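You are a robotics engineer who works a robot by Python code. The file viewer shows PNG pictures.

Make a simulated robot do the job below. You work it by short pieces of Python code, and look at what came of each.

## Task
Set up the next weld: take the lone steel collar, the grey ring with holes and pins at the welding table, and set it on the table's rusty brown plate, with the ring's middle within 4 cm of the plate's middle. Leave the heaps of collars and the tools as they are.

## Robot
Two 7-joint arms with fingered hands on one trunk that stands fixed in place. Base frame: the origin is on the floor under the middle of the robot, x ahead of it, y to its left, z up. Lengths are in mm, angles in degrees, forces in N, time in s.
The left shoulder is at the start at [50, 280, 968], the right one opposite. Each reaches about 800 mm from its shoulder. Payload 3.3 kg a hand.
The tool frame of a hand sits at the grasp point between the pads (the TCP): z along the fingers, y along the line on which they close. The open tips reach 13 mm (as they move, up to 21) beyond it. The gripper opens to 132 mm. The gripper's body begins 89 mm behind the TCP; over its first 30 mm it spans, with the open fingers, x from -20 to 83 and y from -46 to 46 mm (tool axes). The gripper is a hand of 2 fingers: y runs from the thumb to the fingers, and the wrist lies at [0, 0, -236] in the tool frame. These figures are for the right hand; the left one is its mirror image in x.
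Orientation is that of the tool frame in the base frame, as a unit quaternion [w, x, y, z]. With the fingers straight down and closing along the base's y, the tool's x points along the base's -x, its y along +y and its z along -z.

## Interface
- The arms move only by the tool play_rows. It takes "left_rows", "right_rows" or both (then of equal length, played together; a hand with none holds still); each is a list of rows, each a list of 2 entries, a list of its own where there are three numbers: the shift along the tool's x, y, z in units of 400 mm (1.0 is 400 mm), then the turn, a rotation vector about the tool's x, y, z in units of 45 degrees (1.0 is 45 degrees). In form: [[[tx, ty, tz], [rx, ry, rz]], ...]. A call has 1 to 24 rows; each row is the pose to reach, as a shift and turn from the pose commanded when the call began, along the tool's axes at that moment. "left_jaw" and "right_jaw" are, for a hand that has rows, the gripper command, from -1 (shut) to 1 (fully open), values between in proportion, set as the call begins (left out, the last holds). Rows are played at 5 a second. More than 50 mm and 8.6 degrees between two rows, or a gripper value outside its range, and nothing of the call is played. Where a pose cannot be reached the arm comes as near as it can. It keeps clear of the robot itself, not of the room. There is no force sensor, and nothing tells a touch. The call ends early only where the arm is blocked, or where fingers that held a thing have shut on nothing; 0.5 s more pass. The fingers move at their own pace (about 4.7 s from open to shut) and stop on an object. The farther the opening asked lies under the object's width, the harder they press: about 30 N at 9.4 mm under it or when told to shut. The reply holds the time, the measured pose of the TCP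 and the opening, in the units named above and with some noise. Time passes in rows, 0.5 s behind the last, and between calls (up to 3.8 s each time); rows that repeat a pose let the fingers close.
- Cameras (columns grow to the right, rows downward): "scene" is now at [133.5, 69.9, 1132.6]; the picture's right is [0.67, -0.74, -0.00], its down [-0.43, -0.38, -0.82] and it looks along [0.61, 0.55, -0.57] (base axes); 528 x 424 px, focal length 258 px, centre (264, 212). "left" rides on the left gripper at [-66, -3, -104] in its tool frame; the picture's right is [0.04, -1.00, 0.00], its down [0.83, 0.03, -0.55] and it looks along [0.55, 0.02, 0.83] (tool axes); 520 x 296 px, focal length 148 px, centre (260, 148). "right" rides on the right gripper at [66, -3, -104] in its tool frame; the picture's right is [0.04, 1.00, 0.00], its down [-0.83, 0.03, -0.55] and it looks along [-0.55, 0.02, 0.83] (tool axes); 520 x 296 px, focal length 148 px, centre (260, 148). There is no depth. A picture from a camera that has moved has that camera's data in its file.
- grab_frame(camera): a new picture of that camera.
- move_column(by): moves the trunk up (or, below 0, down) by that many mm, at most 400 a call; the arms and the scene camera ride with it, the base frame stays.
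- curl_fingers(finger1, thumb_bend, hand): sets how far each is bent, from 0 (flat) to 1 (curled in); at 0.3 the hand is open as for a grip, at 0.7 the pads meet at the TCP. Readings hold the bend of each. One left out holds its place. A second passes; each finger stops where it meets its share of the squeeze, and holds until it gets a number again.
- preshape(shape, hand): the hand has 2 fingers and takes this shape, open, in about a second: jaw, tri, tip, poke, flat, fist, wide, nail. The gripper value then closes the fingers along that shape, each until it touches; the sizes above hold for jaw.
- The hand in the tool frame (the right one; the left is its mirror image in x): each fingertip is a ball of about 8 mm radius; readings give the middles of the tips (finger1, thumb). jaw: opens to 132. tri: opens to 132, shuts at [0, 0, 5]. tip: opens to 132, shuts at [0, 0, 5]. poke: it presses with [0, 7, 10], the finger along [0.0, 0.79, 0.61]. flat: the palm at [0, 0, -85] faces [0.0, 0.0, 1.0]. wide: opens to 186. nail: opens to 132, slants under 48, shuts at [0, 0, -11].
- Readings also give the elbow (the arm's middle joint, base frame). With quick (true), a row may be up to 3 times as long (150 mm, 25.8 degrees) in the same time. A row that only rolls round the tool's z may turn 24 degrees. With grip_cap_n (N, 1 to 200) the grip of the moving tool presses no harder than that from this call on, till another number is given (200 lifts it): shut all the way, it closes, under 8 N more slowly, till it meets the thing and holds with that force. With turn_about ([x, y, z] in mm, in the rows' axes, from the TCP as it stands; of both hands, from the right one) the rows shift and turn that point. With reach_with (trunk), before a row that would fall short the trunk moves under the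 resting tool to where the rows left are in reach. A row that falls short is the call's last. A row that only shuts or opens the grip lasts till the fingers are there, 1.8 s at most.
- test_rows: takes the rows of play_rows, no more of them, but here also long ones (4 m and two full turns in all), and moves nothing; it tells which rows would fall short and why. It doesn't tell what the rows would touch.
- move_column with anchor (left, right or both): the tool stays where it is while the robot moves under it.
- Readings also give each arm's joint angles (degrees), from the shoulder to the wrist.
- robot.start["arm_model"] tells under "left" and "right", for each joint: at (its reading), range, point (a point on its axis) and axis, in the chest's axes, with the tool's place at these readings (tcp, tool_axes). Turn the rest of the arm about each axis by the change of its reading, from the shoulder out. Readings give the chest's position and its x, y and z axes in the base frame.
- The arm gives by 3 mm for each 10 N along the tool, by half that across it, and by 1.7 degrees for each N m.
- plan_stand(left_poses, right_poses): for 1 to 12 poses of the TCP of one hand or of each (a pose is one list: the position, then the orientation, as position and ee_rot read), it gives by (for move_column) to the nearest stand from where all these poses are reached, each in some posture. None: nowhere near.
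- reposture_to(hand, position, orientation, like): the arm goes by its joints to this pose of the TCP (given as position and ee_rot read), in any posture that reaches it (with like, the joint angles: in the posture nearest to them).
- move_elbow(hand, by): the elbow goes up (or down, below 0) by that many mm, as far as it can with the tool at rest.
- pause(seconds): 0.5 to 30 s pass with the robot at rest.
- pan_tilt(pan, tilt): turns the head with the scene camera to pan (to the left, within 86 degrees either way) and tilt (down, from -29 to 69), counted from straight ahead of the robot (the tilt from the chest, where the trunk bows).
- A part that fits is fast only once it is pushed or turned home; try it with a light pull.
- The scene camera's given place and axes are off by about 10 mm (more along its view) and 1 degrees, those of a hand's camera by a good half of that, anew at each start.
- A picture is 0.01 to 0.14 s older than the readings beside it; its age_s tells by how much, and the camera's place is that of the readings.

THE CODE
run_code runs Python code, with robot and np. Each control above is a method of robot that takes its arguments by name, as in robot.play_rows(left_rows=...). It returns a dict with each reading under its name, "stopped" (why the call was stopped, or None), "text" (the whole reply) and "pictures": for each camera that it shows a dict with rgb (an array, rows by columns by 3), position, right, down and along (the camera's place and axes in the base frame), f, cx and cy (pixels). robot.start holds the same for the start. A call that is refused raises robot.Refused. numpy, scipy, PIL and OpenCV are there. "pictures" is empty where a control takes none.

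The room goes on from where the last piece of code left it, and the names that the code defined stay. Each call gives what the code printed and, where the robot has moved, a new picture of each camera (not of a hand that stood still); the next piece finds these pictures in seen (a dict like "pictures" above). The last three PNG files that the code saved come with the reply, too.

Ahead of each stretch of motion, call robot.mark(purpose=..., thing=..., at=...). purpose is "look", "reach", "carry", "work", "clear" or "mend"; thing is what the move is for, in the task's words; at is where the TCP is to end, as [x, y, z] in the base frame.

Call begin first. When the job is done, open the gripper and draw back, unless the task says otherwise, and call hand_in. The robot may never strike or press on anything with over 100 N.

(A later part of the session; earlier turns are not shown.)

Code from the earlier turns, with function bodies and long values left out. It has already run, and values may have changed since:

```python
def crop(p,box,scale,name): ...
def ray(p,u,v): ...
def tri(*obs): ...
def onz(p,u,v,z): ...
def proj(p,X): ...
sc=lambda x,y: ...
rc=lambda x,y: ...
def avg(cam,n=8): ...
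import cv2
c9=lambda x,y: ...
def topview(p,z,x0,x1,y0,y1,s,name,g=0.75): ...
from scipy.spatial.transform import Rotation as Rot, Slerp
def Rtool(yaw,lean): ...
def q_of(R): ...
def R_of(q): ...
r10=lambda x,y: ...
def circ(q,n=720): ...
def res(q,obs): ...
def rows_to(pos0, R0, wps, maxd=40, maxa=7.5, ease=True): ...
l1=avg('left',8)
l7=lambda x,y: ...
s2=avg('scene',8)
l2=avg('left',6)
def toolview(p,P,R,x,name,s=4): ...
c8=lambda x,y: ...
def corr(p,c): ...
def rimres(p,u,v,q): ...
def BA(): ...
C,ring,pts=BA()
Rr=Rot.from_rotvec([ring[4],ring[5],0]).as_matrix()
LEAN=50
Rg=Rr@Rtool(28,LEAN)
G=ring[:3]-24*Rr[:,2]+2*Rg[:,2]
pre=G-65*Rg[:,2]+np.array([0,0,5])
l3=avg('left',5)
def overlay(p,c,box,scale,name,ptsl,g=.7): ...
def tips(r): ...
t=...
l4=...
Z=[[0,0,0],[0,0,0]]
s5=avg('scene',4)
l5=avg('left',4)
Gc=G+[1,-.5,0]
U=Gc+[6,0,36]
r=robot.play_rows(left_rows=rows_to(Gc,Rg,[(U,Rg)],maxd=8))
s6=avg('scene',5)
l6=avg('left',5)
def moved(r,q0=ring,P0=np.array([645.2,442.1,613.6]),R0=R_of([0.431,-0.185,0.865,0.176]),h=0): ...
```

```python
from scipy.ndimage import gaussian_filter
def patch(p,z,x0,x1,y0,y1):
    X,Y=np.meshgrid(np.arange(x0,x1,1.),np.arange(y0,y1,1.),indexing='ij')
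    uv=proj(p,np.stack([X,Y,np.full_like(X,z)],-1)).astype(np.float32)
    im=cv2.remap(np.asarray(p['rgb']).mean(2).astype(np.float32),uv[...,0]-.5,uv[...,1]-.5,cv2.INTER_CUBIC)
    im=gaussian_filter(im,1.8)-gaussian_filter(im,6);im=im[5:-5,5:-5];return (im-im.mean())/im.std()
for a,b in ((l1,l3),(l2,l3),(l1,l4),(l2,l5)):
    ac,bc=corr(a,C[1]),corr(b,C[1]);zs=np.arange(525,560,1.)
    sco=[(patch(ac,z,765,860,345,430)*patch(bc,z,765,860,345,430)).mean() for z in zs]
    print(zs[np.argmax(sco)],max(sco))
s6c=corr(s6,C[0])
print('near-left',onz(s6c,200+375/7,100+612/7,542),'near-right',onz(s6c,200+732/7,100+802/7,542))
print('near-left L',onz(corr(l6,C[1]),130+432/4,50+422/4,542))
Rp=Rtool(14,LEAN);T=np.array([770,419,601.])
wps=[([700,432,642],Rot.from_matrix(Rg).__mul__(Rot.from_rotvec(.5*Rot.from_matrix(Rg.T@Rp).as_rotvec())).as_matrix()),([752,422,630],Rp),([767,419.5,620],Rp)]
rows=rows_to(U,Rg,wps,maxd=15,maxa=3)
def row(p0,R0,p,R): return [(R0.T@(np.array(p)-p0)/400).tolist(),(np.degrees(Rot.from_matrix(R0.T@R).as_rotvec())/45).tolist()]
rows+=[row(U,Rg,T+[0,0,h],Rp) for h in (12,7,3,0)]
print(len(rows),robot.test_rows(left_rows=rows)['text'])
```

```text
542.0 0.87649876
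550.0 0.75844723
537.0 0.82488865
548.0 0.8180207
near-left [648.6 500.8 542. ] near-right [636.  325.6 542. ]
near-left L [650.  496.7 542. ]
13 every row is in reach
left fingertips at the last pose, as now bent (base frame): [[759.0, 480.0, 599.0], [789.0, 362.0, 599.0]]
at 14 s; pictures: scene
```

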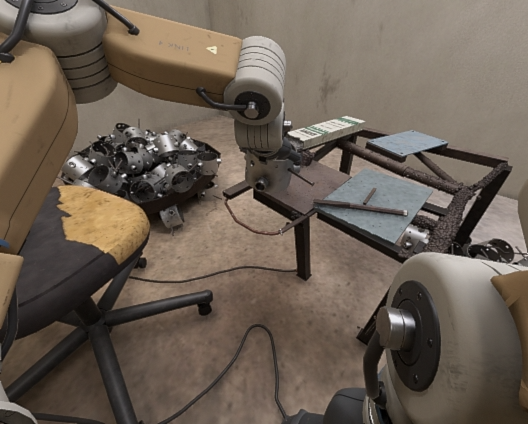

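```python
T=np.array([770,415.5,601.])
wps=[([700,431,642],wps[0][1]),([752,419,630],Rp),([767,416,620],Rp)]
rows=rows_to(U,Rg,wps,maxd=15,maxa=3)+[row(U,Rg,T+[0,0,h],Rp) for h in (12,7,3,0)]
robot.mark(purpose='carry',thing='lone steel collar',at=T.tolist())
r=robot.play_rows(left_rows=rows)
print(r['text'],np.array(q_of(Rp)).round(3).tolist())
s7=avg('scene',5);l7_=avg('left',5)
overlay(l7_,C[1],(110,20,410,260),4,'a.png',list(moved(r))+list(moved(r,h=85))+tips(r))
overlay(s7,C[0],(235,100,365,220),8,'b.png',list(moved(r,h=85))+tips(r))
```

```text
time: 16.6
left_position: [770.9, 416.8, 604.7]
left_ee_rot: [0.422, -0.111, 0.898, 0.053]
left_finger_gap: 106.0
left_shape: jaw
left_bend: [0.38, 0.39]
left_fingertips: [[-0.3, 60.4, 6.8], [-0.4, -60.3, 5.3]]
left_joint angles: [-52.0, 145.4, 74.4, 57.8, -50.2, -16.3, -145.4]
left_elbow: [349.2, 423.7, 800.9]
right_position: [281.6, 42.0, 565.8]
right_ee_rot: [-0.049, -0.001, 0.999, 0.0]
right_finger_gap: 131.7
right_shape: jaw
right_bend: [0.3, 0.3]
right_fingertips: [[1.0, 74.3, 4.6], [0.2, -74.6, 4.7]]
right_joint angles: [145.4, -16.6, -87.4, 98.8, -73.8, 34.2, 121.2]
right_elbow: [324.2, -169.0, 888.9]
left joints allow a turn about the tool's z of: [30.0, -330.0]
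trunk travel left (down, up): [-32.0, 729.0]
chest position: [86.4, 1.3, 748.7]
chest axes: [[0.9204, -0.0008, -0.391], [0.0001, 1.0, -0.002], [0.391, 0.0018, 0.9204]]
head pan, tilt: [41.9, 34.9] [0.419, -0.11, 0.9, 0.052]
at 17 s; pictures: scene, left, a.png, b.png
```

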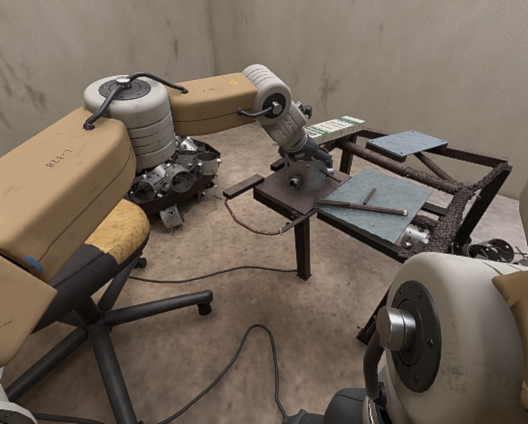

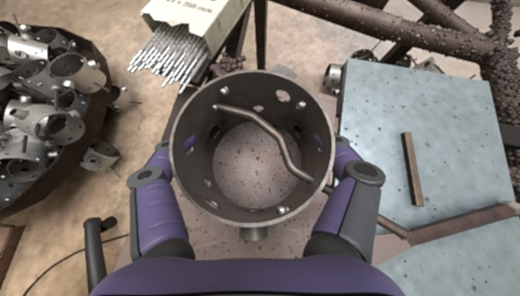

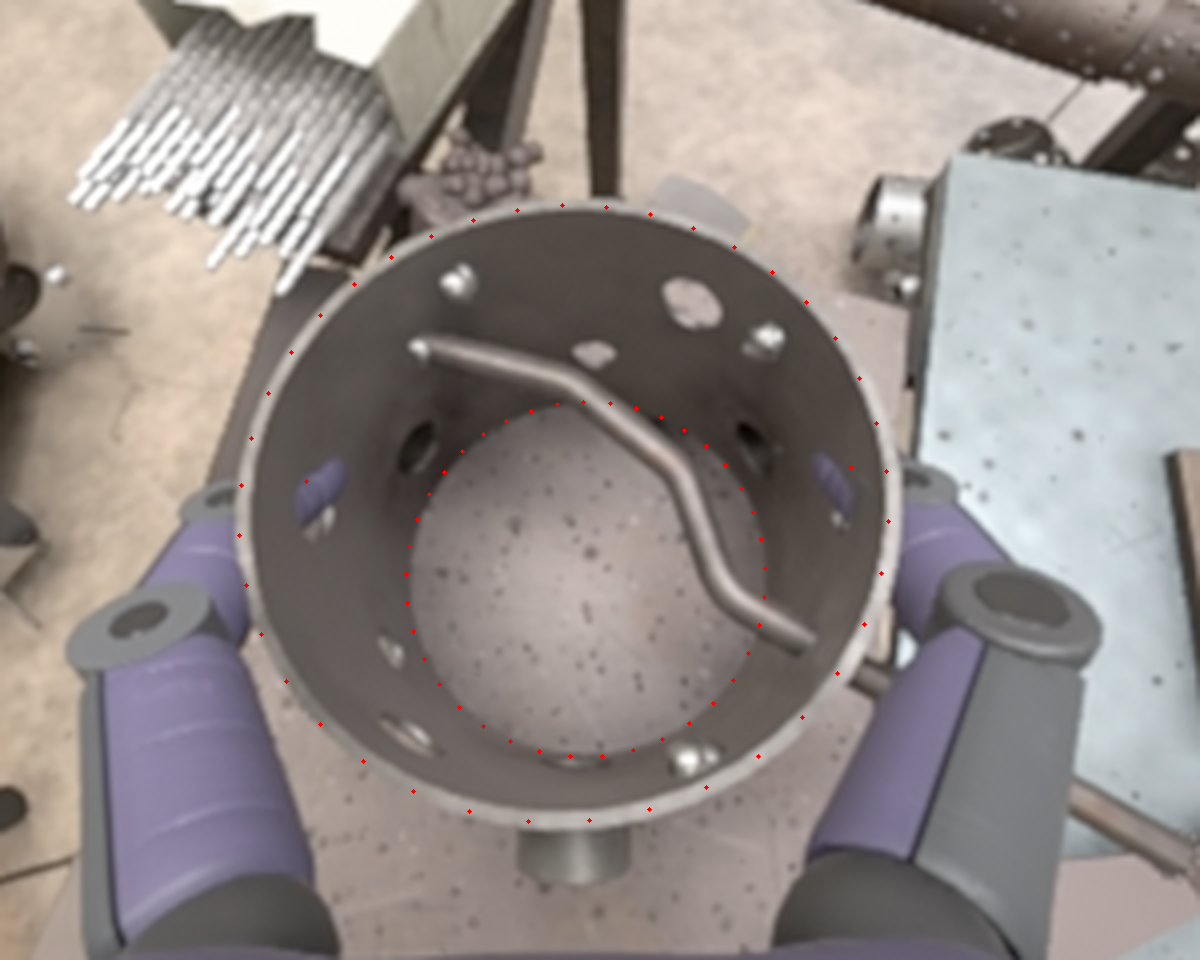

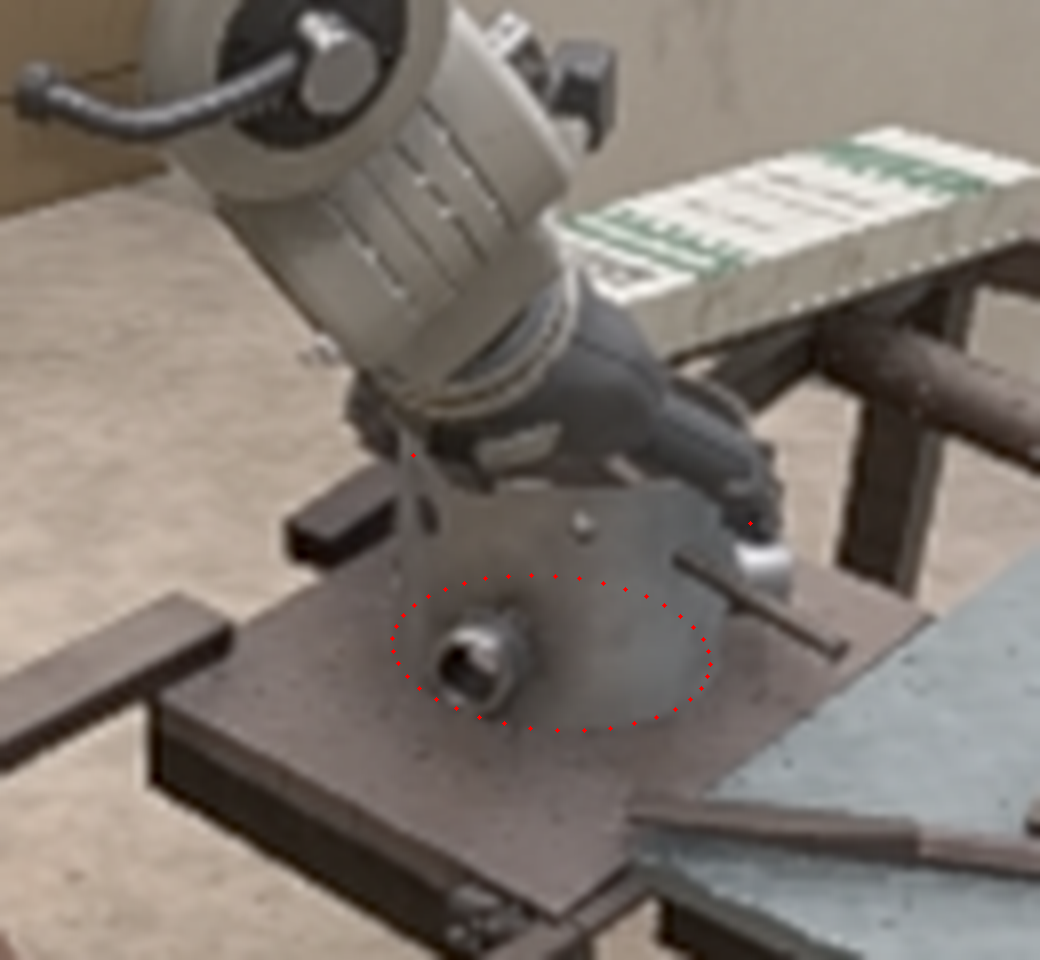

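```python
bc=corr(l7_,C[1])
for ref in (l3,l4,l5):
    A=patch(corr(ref,C[1]),542,720,840,350,470).astype(np.float32);best=[]
    for z in np.arange(528,556,1.):
        B=patch(bc,z,738,800,385,450).astype(np.float32)
        m=cv2.matchTemplate(np.clip(A,-1,1),np.clip(B,-3,3),cv2.TM_CCOEFF_NORMED);best.append((round(float(m.max()),3),z,np.array(np.unravel_index(m.argmax(),m.shape))-[18,35]))
    print(max(best,key=lambda b:b[0]))
b=moved(r,h=85);print(b.mean(0),b[:,2].min(),b[:,2].max())
topview(bc,542,700,850,340,490,6,'a.png');topview(corr(l3,C[1]),542,700,850,340,490,6,'b.png')
```

```text
(0.276, np.float64(528.0), array([ 29, -30]))
(0.268, np.float64(528.0), array([ 28, -31]))
(0.268, np.float64(528.0), array([ 28, -31]))
[768.94 416.74 543.11] 542.6775064933329 543.5270923000444
at 17 s; pictures: a.png, b.png
```

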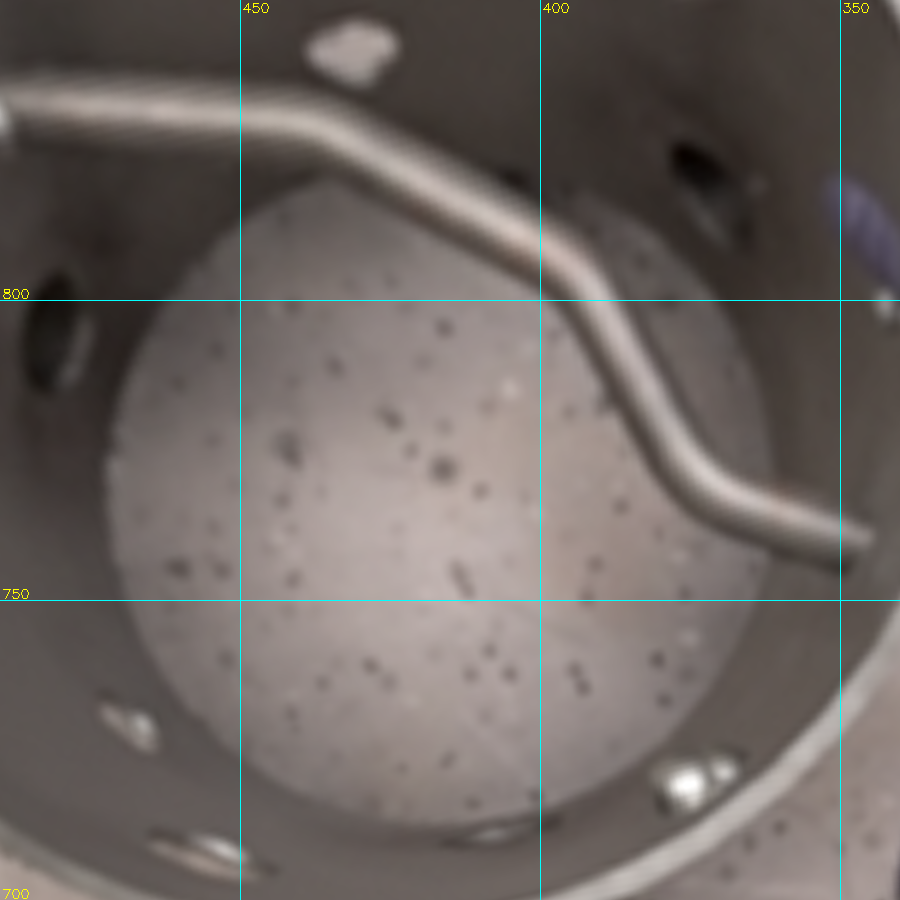

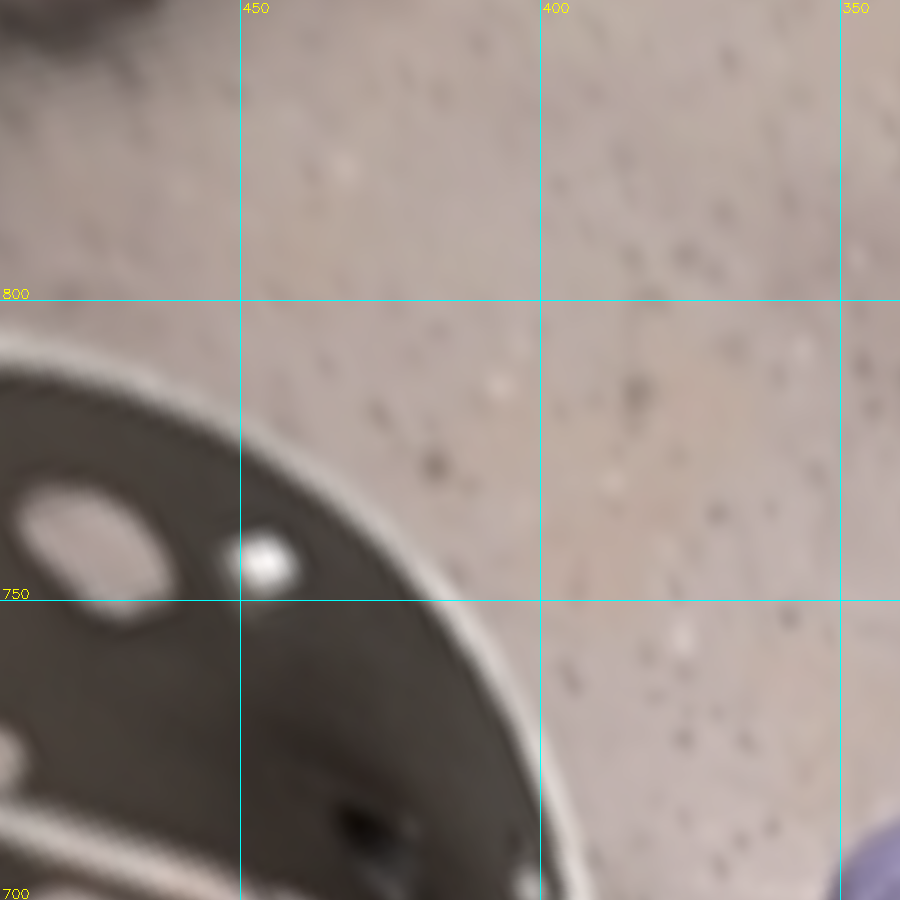

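```python
E=T-130*Rp[:,2]+np.array([0,0,45])
robot.mark(purpose='clear',thing='lone steel collar',at=E.round(1).tolist())
r=robot.play_rows(left_rows=[Z],left_jaw=1)
print(r['left_finger_gap'],r['left_fingertips'],r['left_position'],r['stopped'])
rows=rows_to(T,Rp,[(T-50*Rp[:,2]+[0,0,8],Rp),(E,Rp)],maxd=18)
t=robot.test_rows(left_rows=rows);print(E,t['text'])
```

```text
131.7 [[-0.3, 73.0, 5.3], [-0.6, -75.5, 4.7]] [769.7, 416.7, 601.5] None
[673.37 391.41 729.56] every row is in reach
left fingertips at the last pose, as now bent (base frame): [[659.0, 464.0, 728.0], [696.0, 320.0, 728.0]]
at 18 s; pictures: scene, left
```

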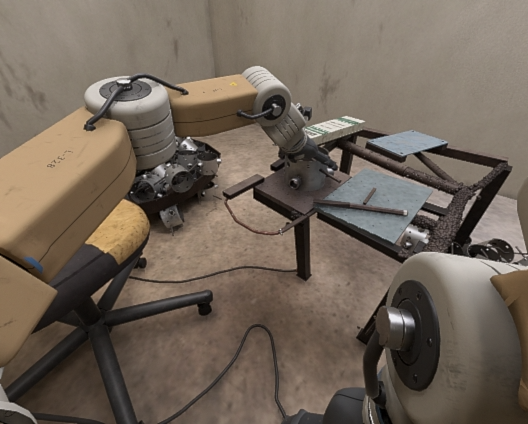

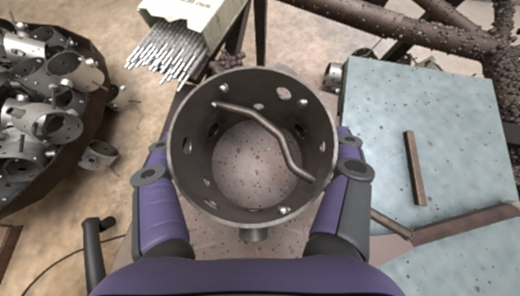

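```python
r=robot.play_rows(left_rows=rows)
print(r['left_position'],r['stopped'])
s8=avg('scene',6);l8=avg('left',6)
fin=np.array([768.9,416.7,628,55.8,0,0])
overlay(s8,C[0],(210,95,430,255),5,'a.png',list(circ(fin,40)))
topview(corr(l8,C[1]),542.5,600,950,250,580,3,'b.png')
overlay(s2,C[0],(210,95,430,255),5,'c.png',[])
```

```text
[672.9, 391.9, 732.1] None
at 20 s; pictures: scene, left, a.png, b.png, c.png
```

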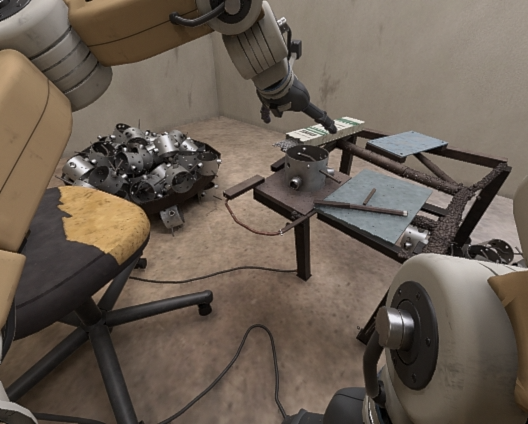

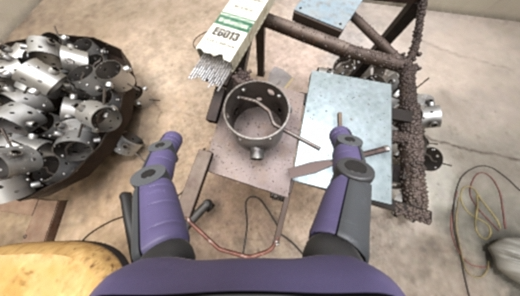

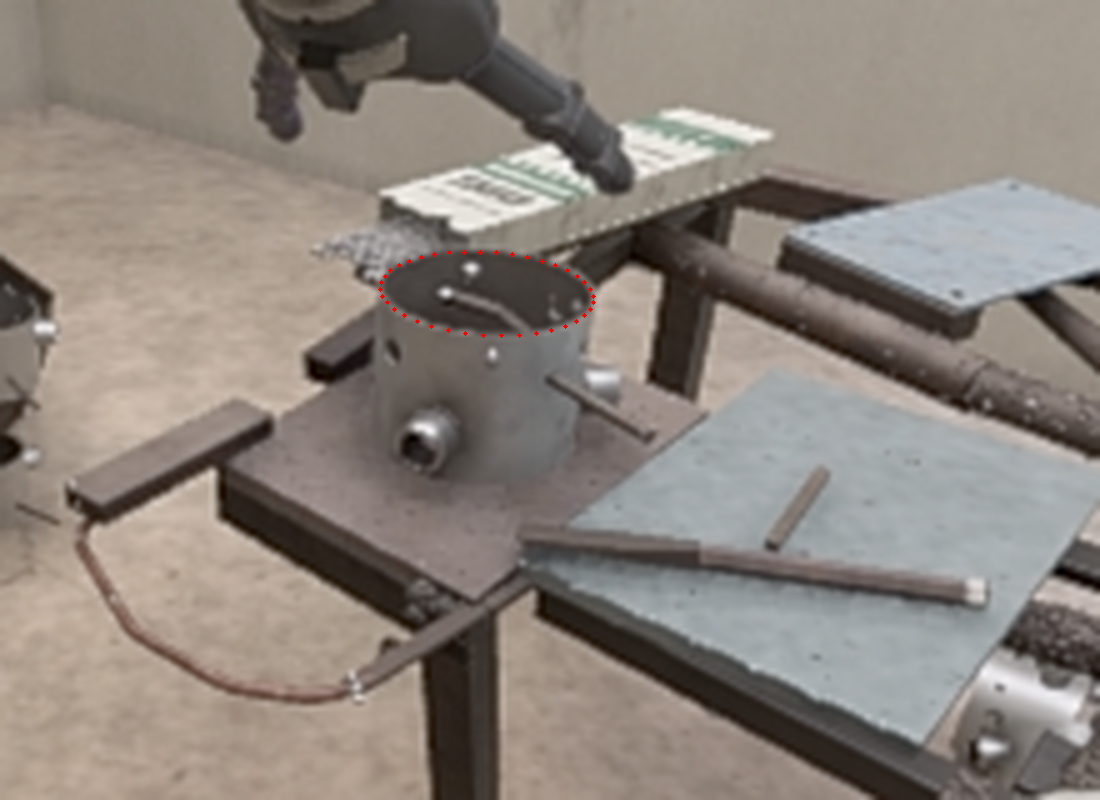

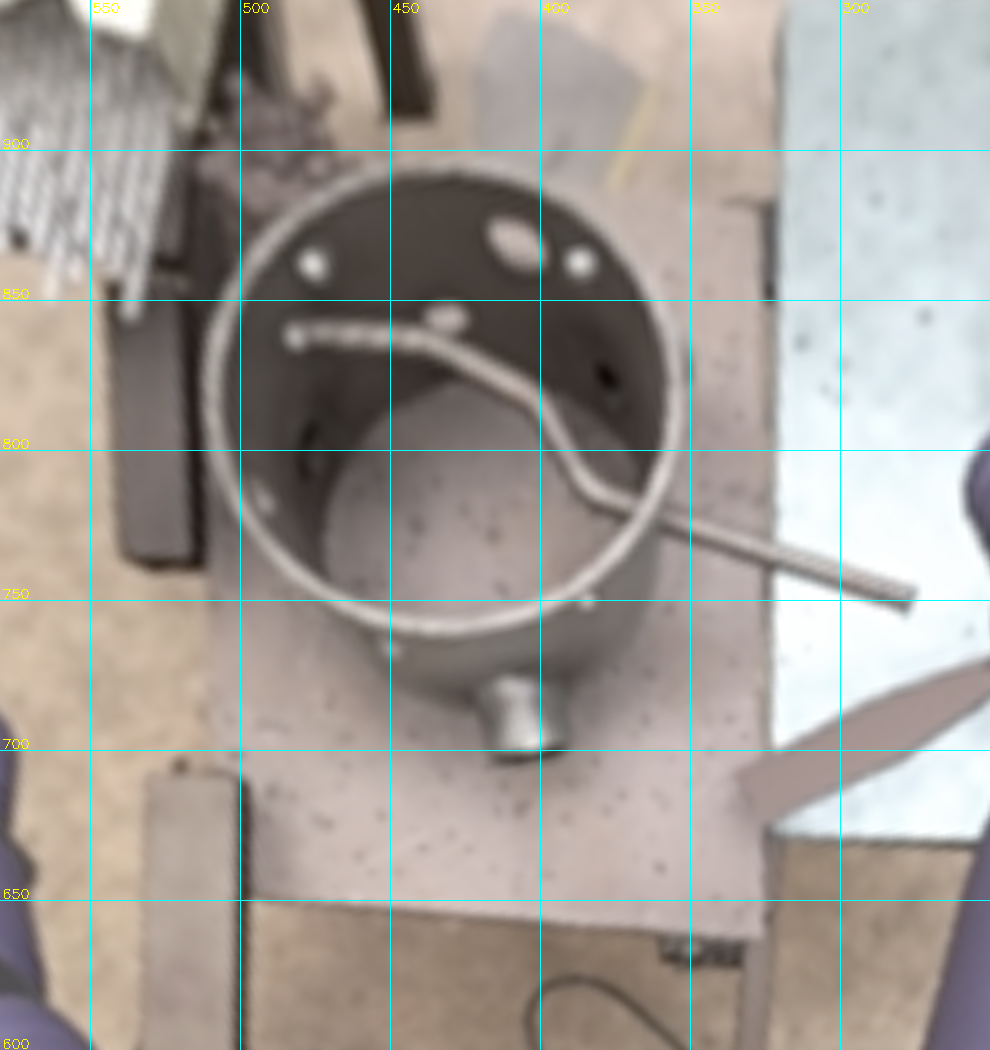

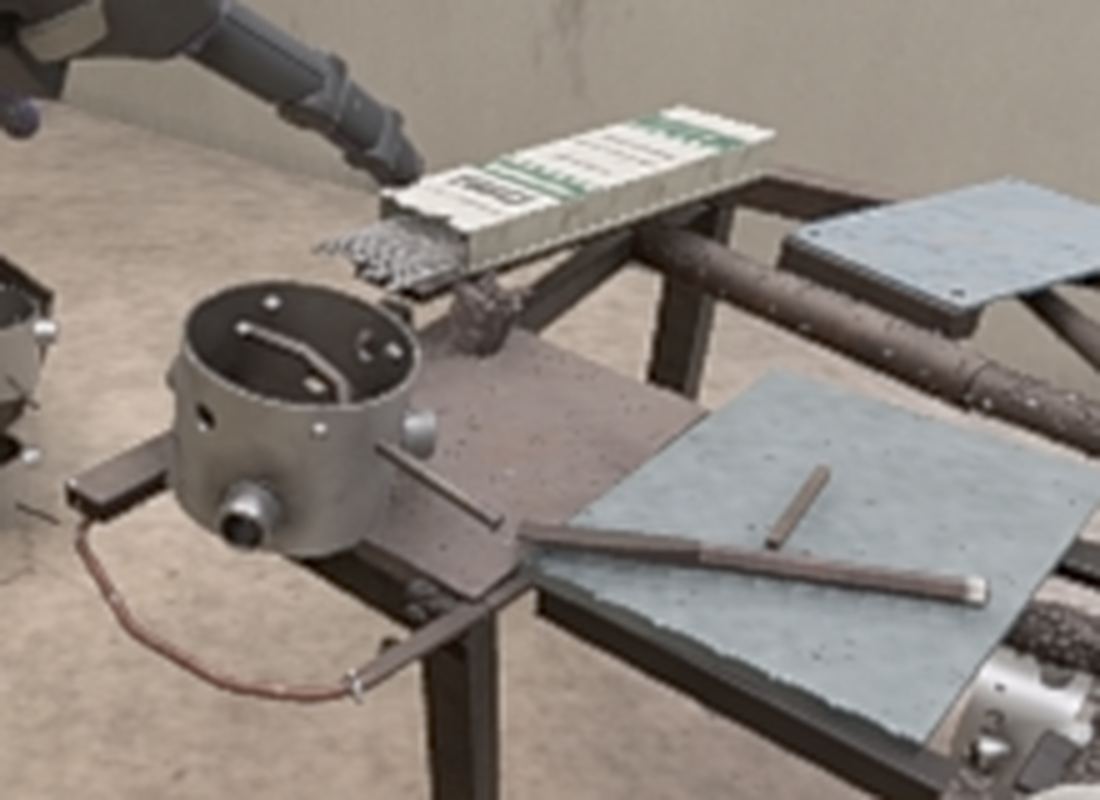

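Request:
hand_in()

```text
Handed in.
```

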